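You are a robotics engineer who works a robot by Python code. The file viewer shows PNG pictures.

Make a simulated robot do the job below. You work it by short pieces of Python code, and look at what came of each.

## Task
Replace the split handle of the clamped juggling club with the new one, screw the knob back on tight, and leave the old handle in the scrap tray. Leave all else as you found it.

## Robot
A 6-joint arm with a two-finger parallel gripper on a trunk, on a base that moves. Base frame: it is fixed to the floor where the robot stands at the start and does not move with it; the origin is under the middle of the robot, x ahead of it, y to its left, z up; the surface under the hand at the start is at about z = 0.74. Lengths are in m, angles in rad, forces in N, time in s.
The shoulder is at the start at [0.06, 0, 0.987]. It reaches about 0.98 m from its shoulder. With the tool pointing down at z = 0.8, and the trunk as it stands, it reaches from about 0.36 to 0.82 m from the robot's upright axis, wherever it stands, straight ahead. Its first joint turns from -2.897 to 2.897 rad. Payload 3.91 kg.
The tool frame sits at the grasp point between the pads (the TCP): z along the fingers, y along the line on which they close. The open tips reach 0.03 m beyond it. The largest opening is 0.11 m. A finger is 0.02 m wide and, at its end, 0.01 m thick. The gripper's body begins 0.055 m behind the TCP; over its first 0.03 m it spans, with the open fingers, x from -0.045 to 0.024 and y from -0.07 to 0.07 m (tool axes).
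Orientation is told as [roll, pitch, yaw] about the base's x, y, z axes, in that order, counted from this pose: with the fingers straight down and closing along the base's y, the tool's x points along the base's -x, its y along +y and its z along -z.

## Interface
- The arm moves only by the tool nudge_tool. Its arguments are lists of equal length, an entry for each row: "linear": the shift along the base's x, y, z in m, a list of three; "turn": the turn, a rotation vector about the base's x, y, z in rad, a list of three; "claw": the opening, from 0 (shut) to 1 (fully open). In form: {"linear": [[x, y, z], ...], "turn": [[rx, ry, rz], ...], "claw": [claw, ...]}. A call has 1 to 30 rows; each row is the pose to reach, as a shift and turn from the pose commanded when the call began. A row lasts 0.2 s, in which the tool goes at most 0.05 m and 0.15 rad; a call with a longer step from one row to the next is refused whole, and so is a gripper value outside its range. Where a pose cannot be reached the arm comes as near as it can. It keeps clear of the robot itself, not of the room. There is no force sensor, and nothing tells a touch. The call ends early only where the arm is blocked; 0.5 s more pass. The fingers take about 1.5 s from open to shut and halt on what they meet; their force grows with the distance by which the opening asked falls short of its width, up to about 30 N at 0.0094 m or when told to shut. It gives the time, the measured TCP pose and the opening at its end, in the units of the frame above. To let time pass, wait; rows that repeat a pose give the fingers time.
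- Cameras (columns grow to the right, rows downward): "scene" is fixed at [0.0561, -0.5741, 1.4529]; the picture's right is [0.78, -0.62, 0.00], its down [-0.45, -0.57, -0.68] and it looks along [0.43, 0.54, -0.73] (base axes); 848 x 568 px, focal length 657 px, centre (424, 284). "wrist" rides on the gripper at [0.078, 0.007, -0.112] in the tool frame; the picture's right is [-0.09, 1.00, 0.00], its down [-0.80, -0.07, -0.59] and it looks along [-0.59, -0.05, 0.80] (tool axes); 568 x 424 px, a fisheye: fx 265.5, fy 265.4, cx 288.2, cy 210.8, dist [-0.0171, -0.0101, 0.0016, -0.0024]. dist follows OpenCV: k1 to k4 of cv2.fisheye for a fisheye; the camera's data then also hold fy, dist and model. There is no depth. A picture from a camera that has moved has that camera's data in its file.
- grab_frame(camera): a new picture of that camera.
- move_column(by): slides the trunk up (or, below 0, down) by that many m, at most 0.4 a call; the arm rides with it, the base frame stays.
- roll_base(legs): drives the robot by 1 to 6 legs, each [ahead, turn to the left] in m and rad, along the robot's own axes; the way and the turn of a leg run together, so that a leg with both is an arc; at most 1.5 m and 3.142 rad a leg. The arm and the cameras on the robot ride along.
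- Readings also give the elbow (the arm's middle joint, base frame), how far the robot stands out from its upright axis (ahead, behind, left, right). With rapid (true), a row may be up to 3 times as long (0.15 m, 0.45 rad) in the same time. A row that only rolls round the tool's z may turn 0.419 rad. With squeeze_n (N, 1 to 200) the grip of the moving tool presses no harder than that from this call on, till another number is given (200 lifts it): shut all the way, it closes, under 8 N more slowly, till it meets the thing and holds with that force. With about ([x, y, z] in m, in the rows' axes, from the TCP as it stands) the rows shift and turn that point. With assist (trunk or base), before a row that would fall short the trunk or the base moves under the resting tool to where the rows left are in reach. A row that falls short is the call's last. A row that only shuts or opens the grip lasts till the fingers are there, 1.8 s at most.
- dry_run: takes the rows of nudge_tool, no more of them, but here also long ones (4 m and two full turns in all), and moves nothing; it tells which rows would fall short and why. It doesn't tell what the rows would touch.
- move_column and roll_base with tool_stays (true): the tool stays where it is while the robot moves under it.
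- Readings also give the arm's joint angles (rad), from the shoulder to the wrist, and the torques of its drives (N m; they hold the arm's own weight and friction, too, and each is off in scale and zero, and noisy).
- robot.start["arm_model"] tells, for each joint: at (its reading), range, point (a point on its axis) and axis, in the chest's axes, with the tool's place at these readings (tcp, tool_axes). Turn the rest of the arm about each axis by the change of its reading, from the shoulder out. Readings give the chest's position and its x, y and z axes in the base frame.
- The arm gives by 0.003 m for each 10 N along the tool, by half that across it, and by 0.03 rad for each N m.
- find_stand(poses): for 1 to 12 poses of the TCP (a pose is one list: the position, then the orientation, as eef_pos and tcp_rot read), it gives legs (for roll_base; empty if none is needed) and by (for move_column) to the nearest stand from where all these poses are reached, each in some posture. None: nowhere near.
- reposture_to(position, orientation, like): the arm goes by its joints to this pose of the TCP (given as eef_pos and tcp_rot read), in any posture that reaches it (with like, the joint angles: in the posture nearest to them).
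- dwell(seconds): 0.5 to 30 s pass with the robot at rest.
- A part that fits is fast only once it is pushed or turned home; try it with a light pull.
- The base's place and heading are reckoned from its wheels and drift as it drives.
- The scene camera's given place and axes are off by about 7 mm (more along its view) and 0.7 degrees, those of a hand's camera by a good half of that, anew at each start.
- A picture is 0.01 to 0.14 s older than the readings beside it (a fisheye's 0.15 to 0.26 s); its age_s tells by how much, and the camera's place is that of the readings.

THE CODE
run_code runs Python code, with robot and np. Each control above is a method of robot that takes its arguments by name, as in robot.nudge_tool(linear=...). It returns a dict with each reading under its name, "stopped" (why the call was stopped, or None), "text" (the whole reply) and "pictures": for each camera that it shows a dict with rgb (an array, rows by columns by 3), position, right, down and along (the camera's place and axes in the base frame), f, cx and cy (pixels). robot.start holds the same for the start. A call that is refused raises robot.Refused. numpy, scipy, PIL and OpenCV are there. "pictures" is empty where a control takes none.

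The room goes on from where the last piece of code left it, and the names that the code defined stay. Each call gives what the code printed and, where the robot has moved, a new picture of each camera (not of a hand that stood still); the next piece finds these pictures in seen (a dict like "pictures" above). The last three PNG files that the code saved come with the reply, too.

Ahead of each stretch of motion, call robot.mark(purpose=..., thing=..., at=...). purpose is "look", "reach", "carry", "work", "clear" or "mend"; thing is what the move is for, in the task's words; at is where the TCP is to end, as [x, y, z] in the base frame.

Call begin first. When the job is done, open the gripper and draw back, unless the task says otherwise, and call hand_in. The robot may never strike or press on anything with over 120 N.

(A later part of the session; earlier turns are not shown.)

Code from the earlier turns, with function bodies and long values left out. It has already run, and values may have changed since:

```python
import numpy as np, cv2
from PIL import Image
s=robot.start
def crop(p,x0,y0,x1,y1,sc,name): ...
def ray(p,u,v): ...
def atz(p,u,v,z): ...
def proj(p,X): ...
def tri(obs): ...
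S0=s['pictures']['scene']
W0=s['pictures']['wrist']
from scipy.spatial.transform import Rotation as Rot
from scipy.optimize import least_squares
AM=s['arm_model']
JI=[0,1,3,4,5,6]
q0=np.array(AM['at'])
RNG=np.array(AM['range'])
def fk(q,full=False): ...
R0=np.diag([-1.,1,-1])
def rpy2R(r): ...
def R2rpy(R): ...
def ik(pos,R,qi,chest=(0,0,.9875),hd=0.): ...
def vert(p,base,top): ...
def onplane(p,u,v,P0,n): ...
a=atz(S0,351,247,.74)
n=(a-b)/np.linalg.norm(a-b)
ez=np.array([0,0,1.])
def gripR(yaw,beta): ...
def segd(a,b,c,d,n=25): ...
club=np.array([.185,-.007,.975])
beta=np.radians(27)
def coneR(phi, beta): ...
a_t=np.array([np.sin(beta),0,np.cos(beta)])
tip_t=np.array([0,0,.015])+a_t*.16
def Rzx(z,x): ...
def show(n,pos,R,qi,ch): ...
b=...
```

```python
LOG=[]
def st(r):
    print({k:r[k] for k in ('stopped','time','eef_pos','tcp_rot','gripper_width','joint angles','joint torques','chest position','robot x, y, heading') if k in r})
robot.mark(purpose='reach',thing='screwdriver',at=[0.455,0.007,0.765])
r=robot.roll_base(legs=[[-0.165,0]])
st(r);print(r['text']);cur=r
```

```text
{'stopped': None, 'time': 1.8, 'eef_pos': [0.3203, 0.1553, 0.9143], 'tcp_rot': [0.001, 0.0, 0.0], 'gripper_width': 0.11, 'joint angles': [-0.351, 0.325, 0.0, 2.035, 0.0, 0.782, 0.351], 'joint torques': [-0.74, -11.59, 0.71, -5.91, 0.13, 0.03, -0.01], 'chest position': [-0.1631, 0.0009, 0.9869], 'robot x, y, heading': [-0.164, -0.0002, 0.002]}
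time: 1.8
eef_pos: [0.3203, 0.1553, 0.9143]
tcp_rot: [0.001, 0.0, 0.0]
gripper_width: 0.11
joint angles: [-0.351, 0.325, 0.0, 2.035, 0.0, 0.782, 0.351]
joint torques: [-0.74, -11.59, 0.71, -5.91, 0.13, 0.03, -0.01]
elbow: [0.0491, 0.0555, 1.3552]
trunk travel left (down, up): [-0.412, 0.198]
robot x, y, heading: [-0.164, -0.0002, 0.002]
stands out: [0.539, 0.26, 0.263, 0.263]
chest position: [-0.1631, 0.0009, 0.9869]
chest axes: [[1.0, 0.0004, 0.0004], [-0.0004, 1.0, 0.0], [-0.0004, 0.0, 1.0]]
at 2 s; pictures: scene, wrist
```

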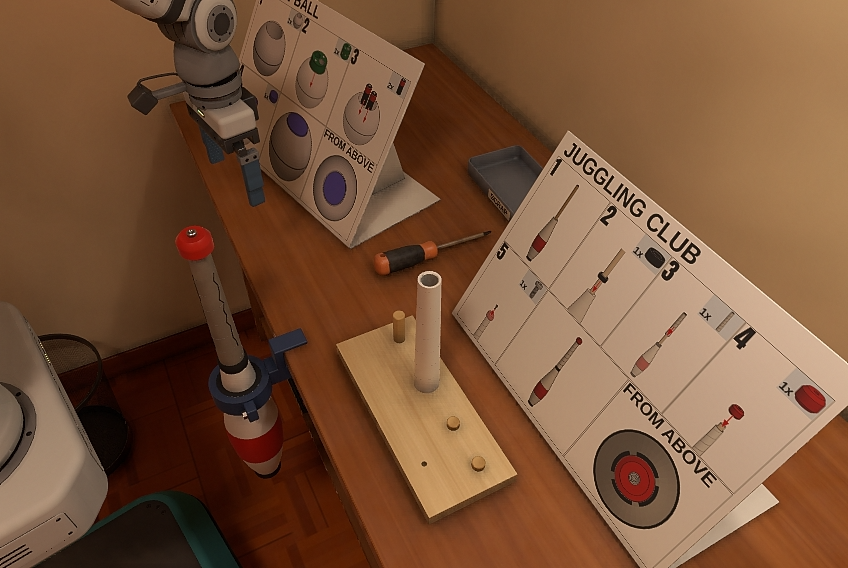

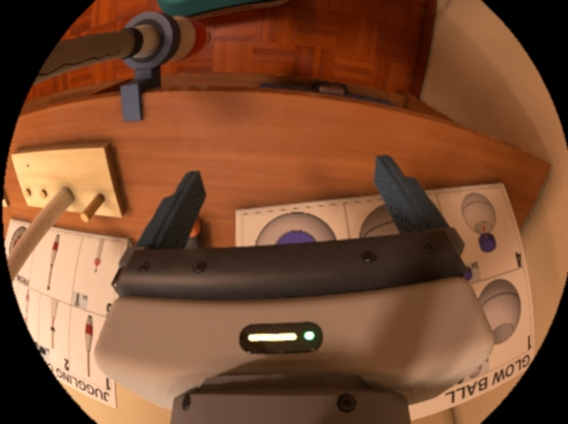

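```python
S1=seen['scene'];W1=seen['wrist']
print({a:b for a,b in S1.items() if a!='rgb'});print({a:b for a,b in W1.items() if a!='rgb'})
crop(S1,90,0,290,220,5,'a.png');crop(W1,0,0,240,280,4.5,'b.png');crop(S1,190,320,320,490,6,'c.png')
print(tri([(S1,233,363),(W1,135,41)]))
```

```text
{'position': array([ 0.0561, -0.5741,  1.4529]), 'right': array([ 0.7838, -0.621 ,  0.    ]), 'down': array([-0.4527, -0.5714, -0.6846]), 'along': array([ 0.4251,  0.5366, -0.7289]), 'f': 656.9, 'cx': 424.0, 'cy': 284.0, 'age_s': 0.107}
{'position': array([0.2418, 0.1641, 1.0248]), 'right': array([0.0882, 0.9962, 0.0004]), 'down': array([ 0.8014, -0.0711,  0.594 ]), 'along': array([ 0.5917, -0.0521, -0.8045]), 'f': 265.5, 'cx': 288.2, 'cy': 210.8, 'fy': 265.4, 'dist': array([-0.0171, -0.0101,  0.0016, -0.0024]), 'model': 'fisheye', 'age_s': 0.196}
(array([ 0.1907, -0.0044,  0.7375]), [array([ 6.6, -2.3]), array([ 0.3, -7.1])])
at 2 s; pictures: a.png, b.png, c.png
```

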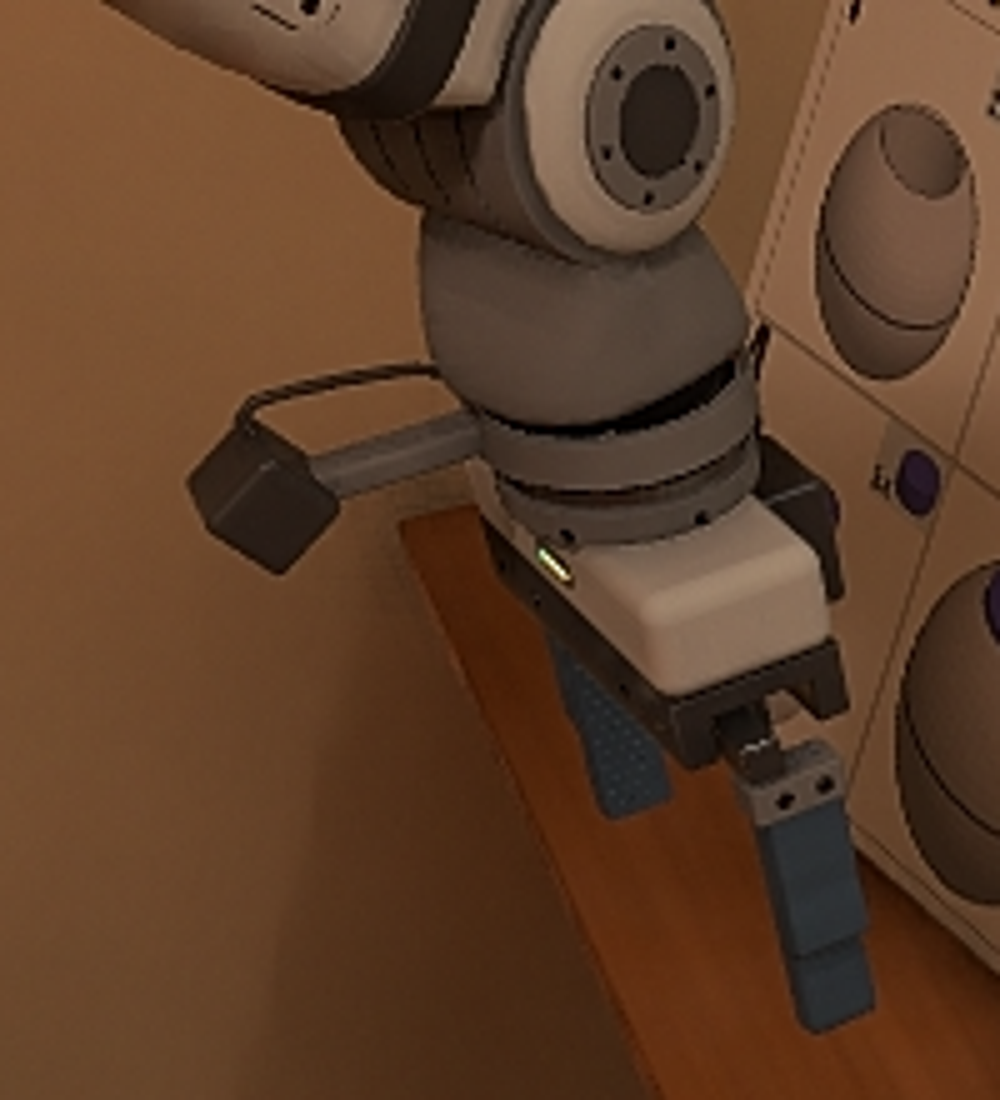

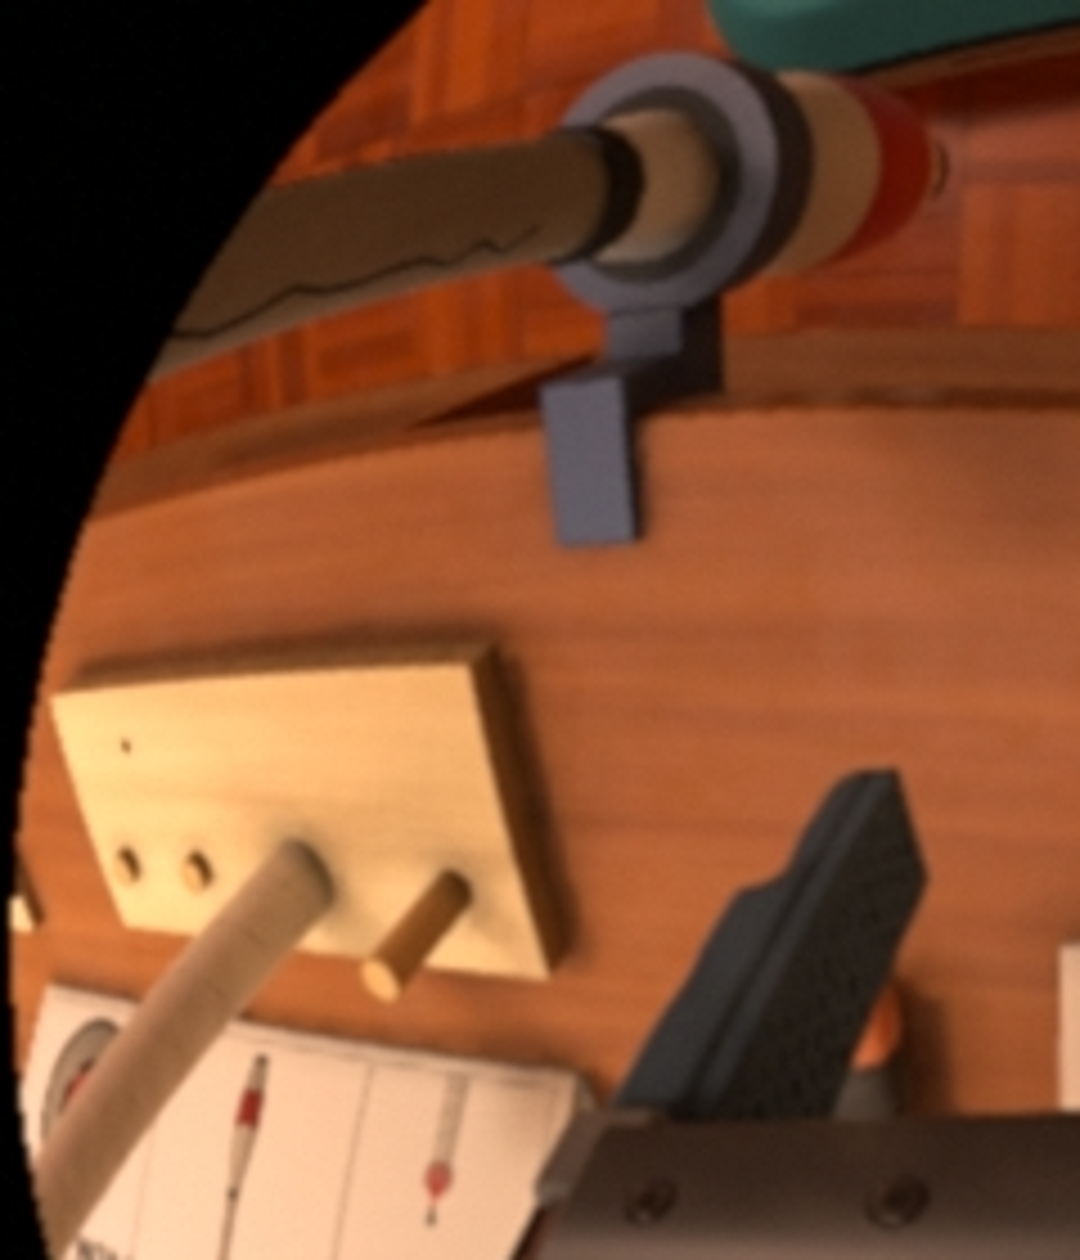

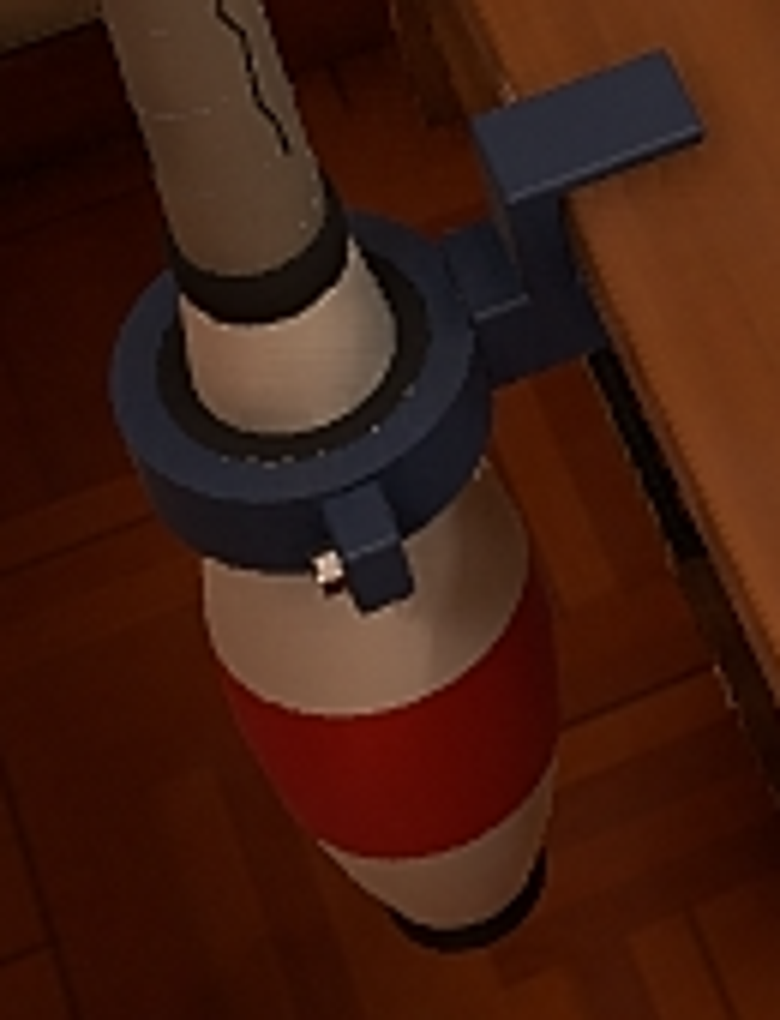

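```python
from scipy.spatial import cKDTree
from scipy.spatial.transform import Slerp
from scipy.interpolate import CubicSpline, PchipInterpolator
CH=np.array([-0.1635,0.0005,0.9872])
def boxpts(x,y,z,d=.008):
    g=[np.linspace(a,b,max(2,int(abs(b-a)/d)+2)) for a,b in (x,y,z)]
    P=np.array(np.meshgrid(*g,indexing='ij')).reshape(3,-1).T
    m=np.zeros(len(P),bool)
    for i in range(3): m|=(P[:,i]==g[i][0])|(P[:,i]==g[i][-1])
    return P[m]
def cylpts(a,b,r,d=.008,caps=True):
    a=np.array(a,float);b=np.array(b,float);L=np.linalg.norm(b-a);u=(b-a)/L
    v=np.cross(u,[.3,.5,.81]);v/=np.linalg.norm(v);w=np.cross(u,v);o=[]
    for rr,ts in ([(r,np.linspace(0,L,int(L/d)+2))]+([(x,[0,L]) for x in np.arange(0,r,d)] if caps else [])):
        th=np.linspace(0,2*np.pi,max(6,int(2*np.pi*rr/d)),endpoint=False)
        for t in ts:o.append(a+u*t+rr*(np.cos(th)[:,None]*v+np.sin(th)[:,None]*w))
    return np.vstack(o)
BODY=np.vstack([boxpts((-.024,.024),(-.052,.052),(-.098,-.055)),boxpts((-.045,-.02),(-.025,.025),(-.105,-.058)),cylpts([0,0,-.135],[0,0,-.098],.036),cylpts([0,0,-.185],[0,0,-.135],.045),boxpts((.07,.11),(-.012,.026),(-.145,-.102)),boxpts((.03,.08),(-.003,.017),(-.15,-.115))])
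def handpts(w):
    return np.vstack([BODY,boxpts((-.01,.01),(w/2,w/2+.012),(-.055,.03),.005),boxpts((-.01,.01),(-w/2-.012,-w/2),(-.055,.03),.005)])
def quad(a,b,c,d=.008):
    a,b,c=map(np.array,(a,b,c));n=int(np.linalg.norm(b-a)/d)+2;m=int(np.linalg.norm(c-a)/d)+2
    return (a+np.linspace(0,1,n)[:,None,None]*(b-a)+np.linspace(0,1,m)[None,:,None]*(c-a)).reshape(-1,3)
OBS={}
def setobs(n,P): OBS[n]=cKDTree(P)
setobs('club',np.vstack([cylpts([.188,-.006,.7],[.188,-.006,.955],.015,.005),cylpts([.188,-.006,.95],[.188,-.006,.978],.019,.005),cylpts([.188,-.006,.5],[.188,-.006,.72],.042)]))
setobs('new',cylpts([.364,-.2,.755],[.364,-.2,.95],.015,.005))
setobs('board',np.vstack([quad([.308,-.074,.757],[.419,-.096,.757],[.256,-.339,.757]),cylpts([.378,-.12,.757],[.378,-.12,.808],.008,.005)]))
setobs('cardA',np.vstack([quad([.47,-.1225,.74],[.39,-.56,.74],[.618,-.149,1.003]),quad([.47,-.1225,.745],[.39,-.56,.745],[.65,-.155,.745])]))
setobs('cardB',np.vstack([quad([.434,.081,.74],[.416,.507,.74],[.585,.088,1.0]),quad([.434,.081,.745],[.416,.507,.745],[.618,.088,.745])]))
setobs('table',quad([.14,-.55,.74],[.39,.656,.74],[.72,-.67,.74],.01))
def fkw(q,full=False):
    p,R,pts=fk(q,True);return (p+CH,R,[x+CH for x in pts]) if full else (p+CH,R)
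def armpts(q):
    p,R,pts=fkw(q,True);f=pts[4]-pts[3];f/=np.linalg.norm(f)
    ax=np.cross(f,R[:,2]);ax=ax/np.linalg.norm(ax) if np.linalg.norm(ax)>.02 else R[:,1]
    return np.vstack([cylpts(pts[4]-ax*.055,pts[4]+ax*.055,.042,.012),cylpts(pts[3]-f*.1,pts[4]-f*.03,.052,.012,False),cylpts(pts[1],pts[2],.07,.015,False),cylpts(pts[2]-[0,.075,0],pts[2]+[0,.075,0],.07,.015)])
def clear(poses,qs,w=.11,extra=None,skip=()):
    H=handpts(w);res={}
    if extra is not None:H=np.vstack([H,extra])
    for i,((p,R),q) in enumerate(zip(poses,qs)):
        for nm,P in (('hand',H@R.T+p),('arm',armpts(q))):
            for k,T in OBS.items():
                if k in skip:continue
                d=T.query(P,distance_upper_bound=.1)[0].min()
                if d<res.get((nm,k),(.1,0))[0]:res[(nm,k)]=(round(float(d),3),i)
    return res
def ikpath(poses,q):
    Q=[];E=[]
    for p,R in poses:
        q,e=ik(p,R,q,CH);Q.append(q);E.append(e)
    return np.array(Q),np.array(E)
def resample(f,lin=.04,ang=.135,N=400,ease=True):
    # f: s in [0,1] -> (pos,R); rows evenly spaced by the larger of shift and turn, eased at both ends
    ss=np.linspace(0,1,N);P=[f(x) for x in ss]
    c=np.r_[0,np.cumsum([max(np.linalg.norm(b[0]-a[0])/lin,np.linalg.norm(Rot.from_matrix(b[1]@a[1].T).as_rotvec())/ang,1e-9) for a,b in zip(P[:-1],P[1:])])]
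    n=int(np.ceil(c[-1]+(1 if ease else 0)));wts=np.ones(max(n,1))
    if ease and n>=3:wts[0]=wts[-1]=.5
    u=np.cumsum(wts)/wts.sum()*c[-1]
    return [f(x) for x in np.interp(u,c,ss)]
def jspline(Qs,t=None):
    Qs=np.array(Qs);t=np.linspace(0,1,len(Qs)) if t is None else t
    cs=CubicSpline(t,Qs,bc_type='natural');return cs
qs0=np.array(cur['joint angles']);print(fkw(qs0)[0])
BETA=np.radians(28);Rg=gripR(np.radians(-12.6),BETA)
pg=np.array([.46,.006,.766]);ppre=pg-Rg[:,2]*.045+[0,0,.055]
qpre,e=ik(ppre,Rg,[0,.8,0,2.2,-2.6,1,0],CH);print(qpre,e)
qg,e=ik(pg,Rg,qpre,CH);print(qg,e)
for mid in ([-.36,.33,0,2.02,-1.3,.85,.1],[-.33,.4,0,2.08,-1.3,.8,.15],[-.3,.45,0,2.08,-1.35,.9,.18]):
    cs=jspline([qs0,mid,qpre]);Q=cs(np.linspace(0,1,21));PS=[fkw(q) for q in Q]
    print(clear(PS,Q,.08));print(np.array([p for p,R in PS[::2]]).T)
cs=jspline([qs0,[-.33,.4,0,2.08,-1.3,.8,.15],qpre])
def camof(p,R):
    return dict(position=p+R@[.078,.007,-.112],right=R@R0@W0['right'],down=R@R0@W0['down'],along=R@R0@W0['along'],**{k:W0[k] for k in('f','fy','cx','cy','dist','model')})
for t in np.linspace(0,1,11):
    c=camof(*fkw(cs(t)));print(round(t,1),c['position'],c['along'],'knob',proj(c,club).round(),'sd',proj(c,[.47,0,.755]).round(),'hole',proj(c,[.29,-.284,.755]).round())
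```

```text
[0.3198 0.1555 0.9134]
[-0.1529  0.5951  0.      2.3854 -2.7296  0.9331 -0.073 ] 1.0107253832908456e-10
[-0.1158  0.8348  0.      2.2257 -2.7899  1.0058 -0.0318] 6.310374239678132e-11
{('hand', 'cardB'): (0.032, 20), ('arm', 'club'): (0.001, 20), ('hand', 'club'): (0.044, 20), ('hand', 'board'): (0.084, 20), ('hand', 'table'): (0.079, 20)}
[[0.3198 0.3409 0.3659 0.3919 0.4165 0.4377 0.4536 0.4626 0.4624 0.4496 0.4212]
 [0.1555 0.1301 0.1065 0.0846 0.0644 0.0456 0.0286 0.0156 0.0084 0.0079 0.0147]
 [0.9134 0.9282 0.9477 0.9685 0.9865 0.9961 0.9922 0.9732 0.9396 0.8941 0.8421]]
{('hand', 'club'): (0.044, 20), ('hand', 'cardB'): (0.032, 20), ('arm', 'club'): (0.001, 20), ('hand', 'board'): (0.084, 20), ('hand', 'table'): (0.079, 20)}
[[ 0.3198  0.3361  0.3566  0.3787  0.4005  0.4196  0.4343  0.4435  0.4459  0.4392  0.4212]
 [ 0.1555  0.1245  0.0965  0.0715  0.0493  0.0299  0.0133  0.002  -0.0021  0.0021  0.0147]
 [ 0.9134  0.9135  0.9182  0.9253  0.9322  0.9356  0.9325  0.9216  0.9022  0.8749  0.8421]]
{('hand', 'club'): (0.044, 20), ('hand', 'board'): (0.084, 20), ('hand', 'cardB'): (0.032, 20), ('arm', 'club'): (0.001, 20), ('hand', 'table'): (0.079, 20)}
[[ 0.3198  0.332   0.3499  0.3716  0.3947  0.4164  0.4338  0.445   0.4479  0.4405  0.4212]
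 [ 0.1555  0.1154  0.0776  0.0443  0.0172 -0.0027 -0.0149 -0.0188 -0.0145 -0.003   0.0147]
 [ 0.9134  0.9074  0.908   0.9132  0.9202  0.9254  0.9248  0.916   0.8984  0.8728  0.8421]]
0.0 [0.2418 0.1625 1.0254] [ 0.5914 -0.0513 -0.8047] knob [-35.  92.] sd [189. 234.] hole [ 28. 157.]
0.1 [0.2505 0.1318 1.0197] [ 0.6455 -0.0463 -0.7623] knob [ 29. -19.] sd [206. 190.] hole [58. 71.]
0.2 [0.265  0.1021 1.0195] [ 0.6862 -0.0278 -0.7268] knob [160. -94.] sd [237. 155.] hole [116.  -6.]
0.3 [0.2834 0.0747 1.0232] [ 0.7096 -0.0044 -0.7045] knob [319. -71.] sd [280. 136.] hole [200. -61.]
0.4 [0.3039 0.0505 1.0289] [ 0.7137  0.0148 -0.7002] knob [423.  27.] sd [324. 139.] hole [302. -81.]
0.5 [0.3245 0.0304 1.0337] [ 0.6984  0.0217 -0.7153] knob [472. 122.] sd [358. 165.] hole [403. -60.]
0.6 [0.343  0.0151 1.0342] [ 0.6648  0.0124 -0.7468] knob [494. 204.] sd [369. 203.] hole [486.  -3.]
0.7 [0.3579 0.0063 1.028 ] [ 0.6174 -0.0086 -0.7865] knob [484. 277.] sd [357. 237.] hole [538.  72.]
0.8 [0.3673 0.0048 1.0137] [ 0.561  -0.0319 -0.8271] knob [442. 323.] sd [330. 251.] hole [562. 149.]
0.9 [0.3684 0.0102 0.9915] [ 0.4991 -0.047  -0.8652] knob [377. 320.] sd [303. 238.] hole [566. 216.]
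1.0 [0.3589 0.0214 0.9636] [ 0.4335 -0.0443 -0.9   ] knob [303. 240.] sd [297. 197.] hole [563. 268.]
at 2 s; pictures: none, as the robot has not moved
```

```python
print('wrist centre px',proj(S1,fkw(qs0,True)[2][4]), 'disc',[ (d,proj(S1,fkw(qs0,True)[2][4]+d*np.array([.344,-.939,0])).round()) for d in (.04,.05,.06)])
print(clear([(pg,Rg)],[qg],.05))
ppre=pg+[0,0,.075];Rpre=gripR(np.radians(-12.6),np.radians(33))
qpre,e=ik(ppre,Rpre,qg,CH);print(qpre,e,clear([(ppre,Rpre)],[qpre],.055))
for mid in ([-.33,.42,0,2.03,-1.3,.8,.15],[-.36,.42,0,2.0,-1.3,.85,.15],[-.3,.45,0,2.0,-1.35,.9,.18]):
    cs=jspline([qs0,mid,qpre]);Q=cs(np.linspace(0,1,21));PS=[fkw(q) for q in Q]
    print(clear(PS,Q,.08));print(np.array([p for p,R in PS[::2]]).T)
```

```text
wrist centre px [207.514   13.9071] disc [(0.04, array([234.,  22.])), (0.05, array([241.,  24.])), (0.06, array([247.,  27.]))]
{('hand', 'club'): (0.078, 0), ('hand', 'board'): (0.059, 0), ('hand', 'cardA'): (0.087, 0), ('hand', 'cardB'): (0.035, 0), ('hand', 'table'): (0.005, 0), ('arm', 'club'): (0.028, 0), ('arm', 'board'): (0.094, 0), ('arm', 'table'): (0.079, 0)}
[-0.1083  0.5985  0.      2.2547 -2.722   0.7259 -0.1388] 8.5369306770266e-11 {('hand', 'club'): (0.083, 0), ('hand', 'board'): (0.092, 0), ('hand', 'cardA'): (0.097, 0), ('hand', 'cardB'): (0.041, 0), ('hand', 'table'): (0.076, 0), ('arm', 'club'): (0.03, 0)}
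{('hand', 'club'): (0.083, 20), ('hand', 'cardB'): (0.028, 20), ('arm', 'club'): (0.03, 20), ('hand', 'cardA'): (0.087, 20), ('hand', 'table'): (0.076, 20), ('hand', 'board'): (0.09, 20)}
[[0.3198 0.3373 0.3599 0.3857 0.4125 0.4376 0.4585 0.4732 0.4796 0.4756 0.46  ]
 [0.1555 0.1255 0.0982 0.0741 0.0534 0.036  0.0217 0.0112 0.0052 0.0035 0.006 ]
 [0.9134 0.9133 0.9185 0.9268 0.9356 0.9413 0.9398 0.9288 0.9077 0.8775 0.841 ]]
{('hand', 'club'): (0.083, 20), ('hand', 'cardB'): (0.028, 20), ('arm', 'club'): (0.03, 20), ('hand', 'cardA'): (0.087, 20), ('hand', 'table'): (0.076, 20), ('hand', 'board'): (0.09, 20)}
[[0.3198 0.3372 0.3606 0.3879 0.4166 0.4437 0.4661 0.4814 0.487  0.4803 0.46  ]
 [0.1555 0.1293 0.1049 0.0832 0.0642 0.0479 0.0335 0.0218 0.0133 0.008  0.006 ]
 [0.9134 0.916  0.924  0.9355 0.9475 0.9557 0.955  0.9428 0.9182 0.883  0.841 ]]
{('hand', 'club'): (0.083, 20), ('hand', 'cardB'): (0.028, 20), ('hand', 'cardA'): (0.085, 19), ('arm', 'club'): (0.03, 20), ('hand', 'table'): (0.076, 20), ('hand', 'board'): (0.09, 20)}
[[ 0.3198  0.3372  0.361   0.3891  0.4186  0.4465  0.4693  0.4843  0.4891  0.4814  0.46  ]
 [ 0.1555  0.1178  0.082   0.0504  0.0249  0.0066 -0.0045 -0.0088 -0.0075 -0.002   0.006 ]
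 [ 0.9134  0.9125  0.9183  0.9289  0.941   0.9497  0.9498  0.9383  0.9147  0.881   0.841 ]]
at 2 s; pictures: none, as the robot has not moved
```

```python
CMD=[np.array([0.3200,0.1553,0.9139]),R0.copy()];CLAW=[1.0]
VIEWS=[]   # dicts: wrist, scene, cmd pose, reading
def record(r,name=None):
    global cur
    cur=r
    pics=r.get('pictures') or {}
    v=dict(name=name,cmd=(CMD[0].copy(),CMD[1].copy()),read=(np.array(r['eef_pos']),rpy2R(r['tcp_rot'])),q=np.array(r['joint angles']),tau=np.array(r['joint torques']),w=r['gripper_width'],W=pics.get('wrist'),S=pics.get('scene'),ch=np.array(r['chest position']),t=r['time'])
    VIEWS.append(v)
    dp=(v['read'][0]-CMD[0])*1000;dr=Rot.from_matrix(v['read'][1]@CMD[1].T).as_rotvec()*1000
    print('#%d'%(len(VIEWS)-1),name,'t',r['time'],'stop',r['stopped'],'cmd',CMD[0],'err mm',dp.round(1),'mrad',dr.round(1),'w',r['gripper_width'],'q',r['joint angles'],'tau',r['joint torques'],'chz',r['chest position'][2])
    return v
def rows(poses,claw=None):
    n=len(poses)
    cl=[CLAW[0]]*n if claw is None else (list(np.linspace(CLAW[0],claw,n+1)[1:]) if np.isscalar(claw) else list(claw))
    return dict(linear=[(p-CMD[0]).tolist() for p,R in poses],turn=[Rot.from_matrix(R@CMD[1].T).as_rotvec().tolist() for p,R in poses],claw=[float(c) for c in cl])
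def go(poses,claw=None,name=None,**kw):
    assert len(poses)<=30
    a=rows(poses,claw);r=robot.nudge_tool(**a,**kw)
    CMD[0]=np.array(poses[-1][0],float);CMD[1]=poses[-1][1].copy();CLAW[0]=a['claw'][-1]
    v=record(r,name)
    if r['stopped']: print(r['text']);raise RuntimeError('stopped: %s'%r['stopped'])
    return v
def snap(v=None):
    # fresh pictures once at rest
    v=v or VIEWS[-1]
    v['W']=robot.grab_frame(camera='wrist')['pictures']['wrist'];v['S']=robot.grab_frame(camera='scene')['pictures']['scene'];return v
record(dict(cur,pictures=dict(wrist=W1,scene=S1)),'backed')
cs=jspline([qs0,[-.33,.42,0,2.03,-1.3,.8,.15],qpre])
allp=resample(lambda t:fkw(cs(t)))
print(len(allp));d=robot.dry_run(**rows(allp,.5));print(d['text'])
```

```text
#0 backed t 1.8 stop None cmd [0.32   0.1553 0.9139] err mm [0.3 0.  0.4] mrad [1. 0. 0.] w 0.11 q [-0.351, 0.325, 0.0, 2.035, 0.0, 0.782, 0.351] tau [-0.74, -11.59, 0.71, -5.91, 0.13, 0.03, -0.01] chz 0.9869
24
every row is in reach
at 2 s; pictures: scene, wrist
```

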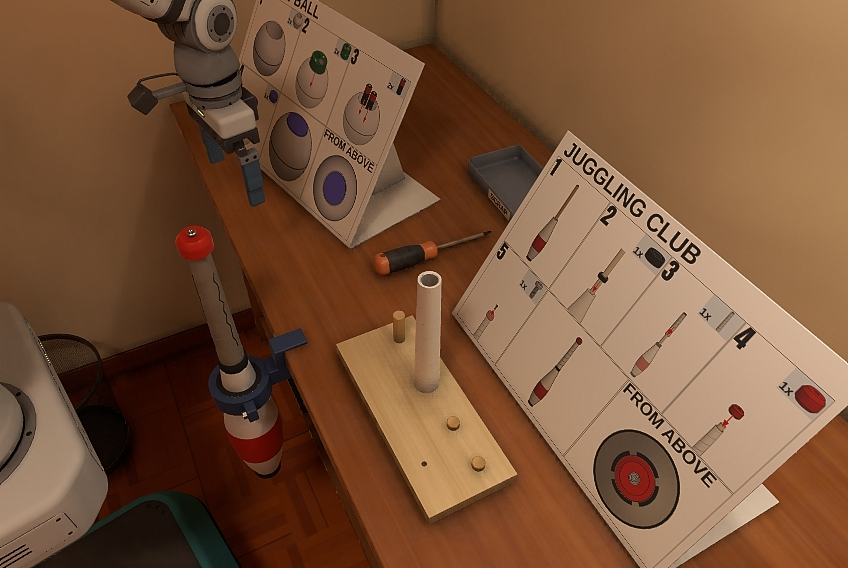

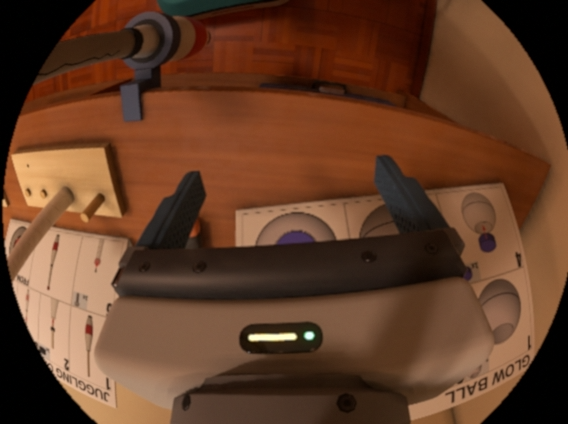

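```python
robot.mark(purpose='reach',thing='screwdriver',at=[0.46,0.006,0.766])
for (t0,t1,c,nm) in ((0,.4,.8,'swing1'),(.4,.7,.6,'swing2'),(.7,1,.5,'pre')):
    ps=resample(lambda t:fkw(cs(t0+(t1-t0)*t)))
    v=go(ps,c,nm);snap()
for i,n in ((1,'a'),(2,'b'),(3,'c')): crop(VIEWS[i]['W'],0,0,568,424,2,n+'.png')
```

```text
#1 swing1 t 4.5 stop None cmd [0.4125 0.0534 0.9356] err mm [-0.4  1.5 -0.5] mrad [-4.3  0.2  0.4] w 0.0878 q [-0.351, 0.398, 0.0, 2.014, -1.031, 0.806, 0.199] tau [0.03, -13.03, -0.15, -5.83, -0.25, 0.36, 0.09] chz 0.9869
#2 swing2 t 6.5 stop None cmd [0.4732 0.0112 0.9288] err mm [ 1.2  1.5 -0.3] mrad [-6.1  0.7 -0.3] w 0.0658 q [-0.262, 0.487, 0.0, 2.098, -1.857, 0.785, 0.044] tau [-0.25, -13.64, 0.17, -5.36, -0.19, 0.65, -0.01] chz 0.9869
#3 pre t 8.8 stop None cmd [0.46  0.006 0.841] err mm [ 0.4  1.5 -0.5] mrad [-3.  -3.6 -2. ] w 0.0547 q [-0.11, 0.599, 0.0, 2.257, -2.719, 0.731, -0.14] tau [-0.27, -14.35, 0.18, -3.61, 0.0, 0.68, 0.01] chz 0.9869
at 9 s; pictures: scene, wrist, a.png, b.png, c.png
```

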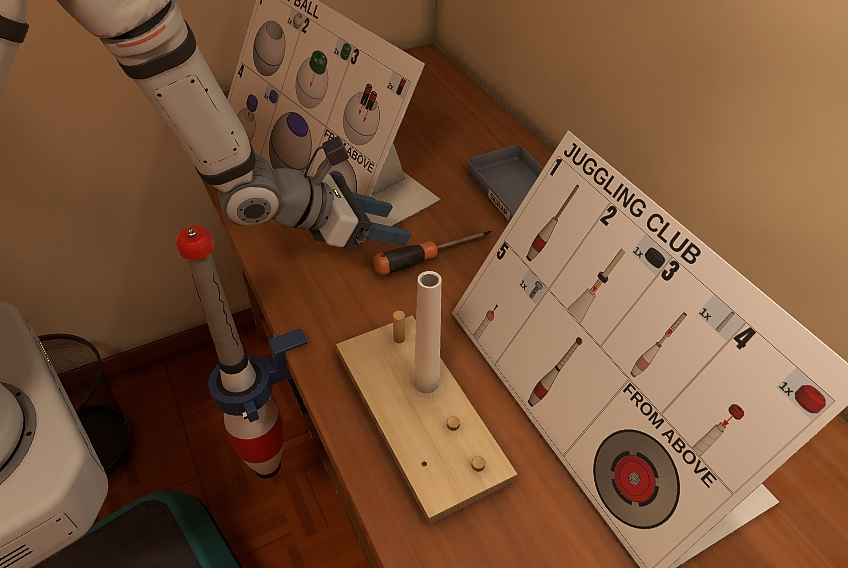

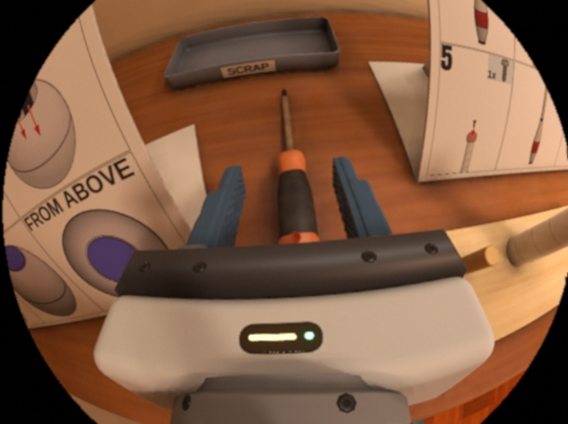

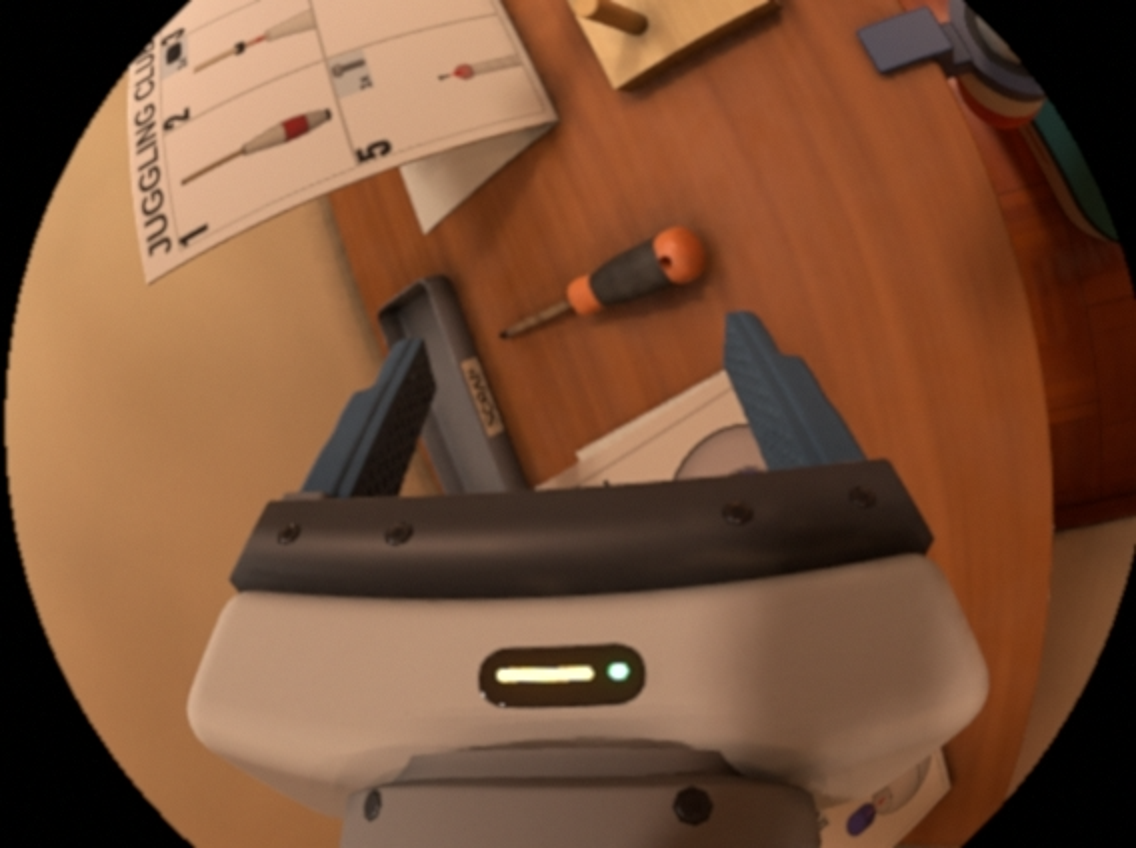

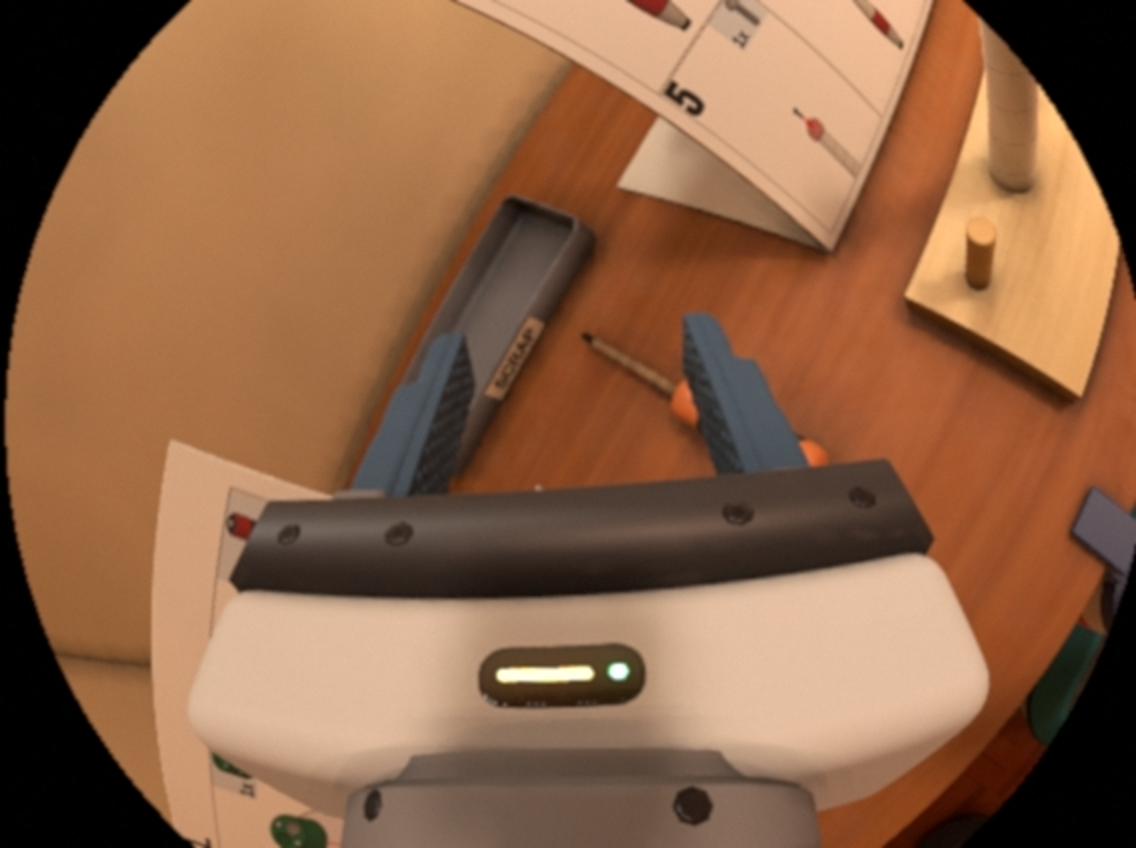

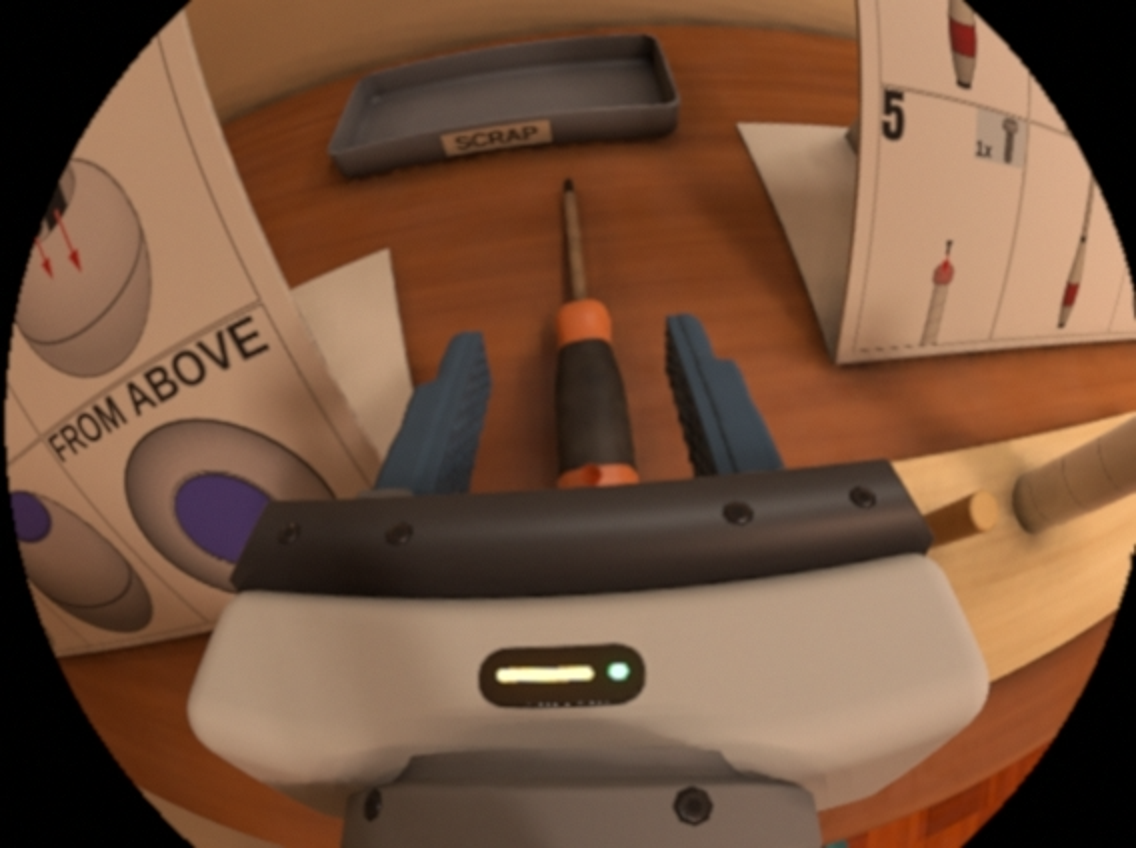

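```python
from PIL import ImageDraw
def montage(items,name,h=12,sc=8,cols=7,gain=1.3):
    # items: (label,pic,u,v); pixel centres are at integer u,v
    T=(2*h+1)*sc;rows_=(len(items)+cols-1)//cols
    M=Image.new('RGB',(cols*(T+4),rows_*(T+4)));D=ImageDraw.Draw(M)
    for i,(l,p,u,v) in enumerate(items):
        A=np.array([[1/sc,0,u-(T-1)/2/sc],[0,1/sc,v-(T-1)/2/sc]])
        im=cv2.warpAffine(p['rgb'],A,(T,T),flags=cv2.INTER_CUBIC|cv2.WARP_INVERSE_MAP)
        im=np.clip(im*gain,0,255).astype(np.uint8)
        x,y=(i%cols)*(T+4),(i//cols)*(T+4);M.paste(Image.fromarray(im),(x,y));c=(T-1)/2
        for a,b in ((-14,-5),(5,14)):
            D.line([x+c+a,y+c,x+c+b,y+c],fill=(0,255,0));D.line([x+c,y+c+a,x+c,y+c+b],fill=(0,255,0))
        D.point([x+c,y+c],fill=(0,255,0))
        D.text((x+2,y+2),'%s %.1f,%.1f'%(l,u,v),fill=(0,255,255))
    M.save(name)
PIC={'S':S1,'A':W0,'0':W1,'1':VIEWS[1]['W'],'2':VIEWS[2]['W'],'3':VIEWS[3]['W']}
F={'cA':{'S':(452.5,315),'A':(88,152.5),'1':(277.5,60),'2':(415.5,125),'3':(418.5,181.5)},
'footA':{'A':(121,249),'1':(213,117),'2':(308.5,93),'3':(368,61.5)},
'topA':{'S':(568,130),'1':(74,141)},
'b4':{'A':(82.5,117.5),'0':(121.5,217),'1':(309,44),'2':(452.5,148)},
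'b1':{'S':(336,344),'A':(77.5,34.5),'0':(104.5,147),'2':(539.5,197.5)},
'peg':{'S':(398.7,315),'A':(41,108),'0':(84,217.5),'2':(490,115.5),'3':(491,255.5)},
'tip':{'S':(491,231.3),'1':(250,168),'2':(291,167),'3':(283.5,89)},
'footB':{'S':(439.5,199),'1':(288,227),'3':(194,124)},
'cl1':{'S':(300.5,328),'0':(140.5,119.5),'1':(441,37),'2':(535.5,265)},
'cl2':{'S':(306.5,340.5),'0':(123.5,120.5),'1':(428,16)},
'hole':{'S':(423.8,463.5),'0':(27.5,165)},
'b3':{'S':(429.5,517.5),'0':(11.5,154)},
'p2':{'S':(453,422.5),'0':(42.5,193.3)},
'p1':{'S':(478,463),'0':(27,192)},
'cB':{'S':(350.5,247),'A':(209,89.5),'0':(235.3,209.5)},
'cB2':{'S':(218.5,130.5),'0':(503,182.5)},
'topB':{'S':(424.5,63),'2':(85.5,219.3)},
'tc':{'S':(169.5,104),'0':(551,166)},
'lab1':{'S':(488,189),'2':(242,196),'3':(220,67),'1':(251,215)},
'lab2':{'2':(265,158),'3':(275,59.5),'1':(237,179)},
}
it=[(k+'/'+c,PIC[c],*uv) for k,d in F.items() for c,uv in d.items()]
montage(it[:35],'a.png');montage(it[35:],'b.png')
```

```text
at 9 s; pictures: a.png, b.png
```

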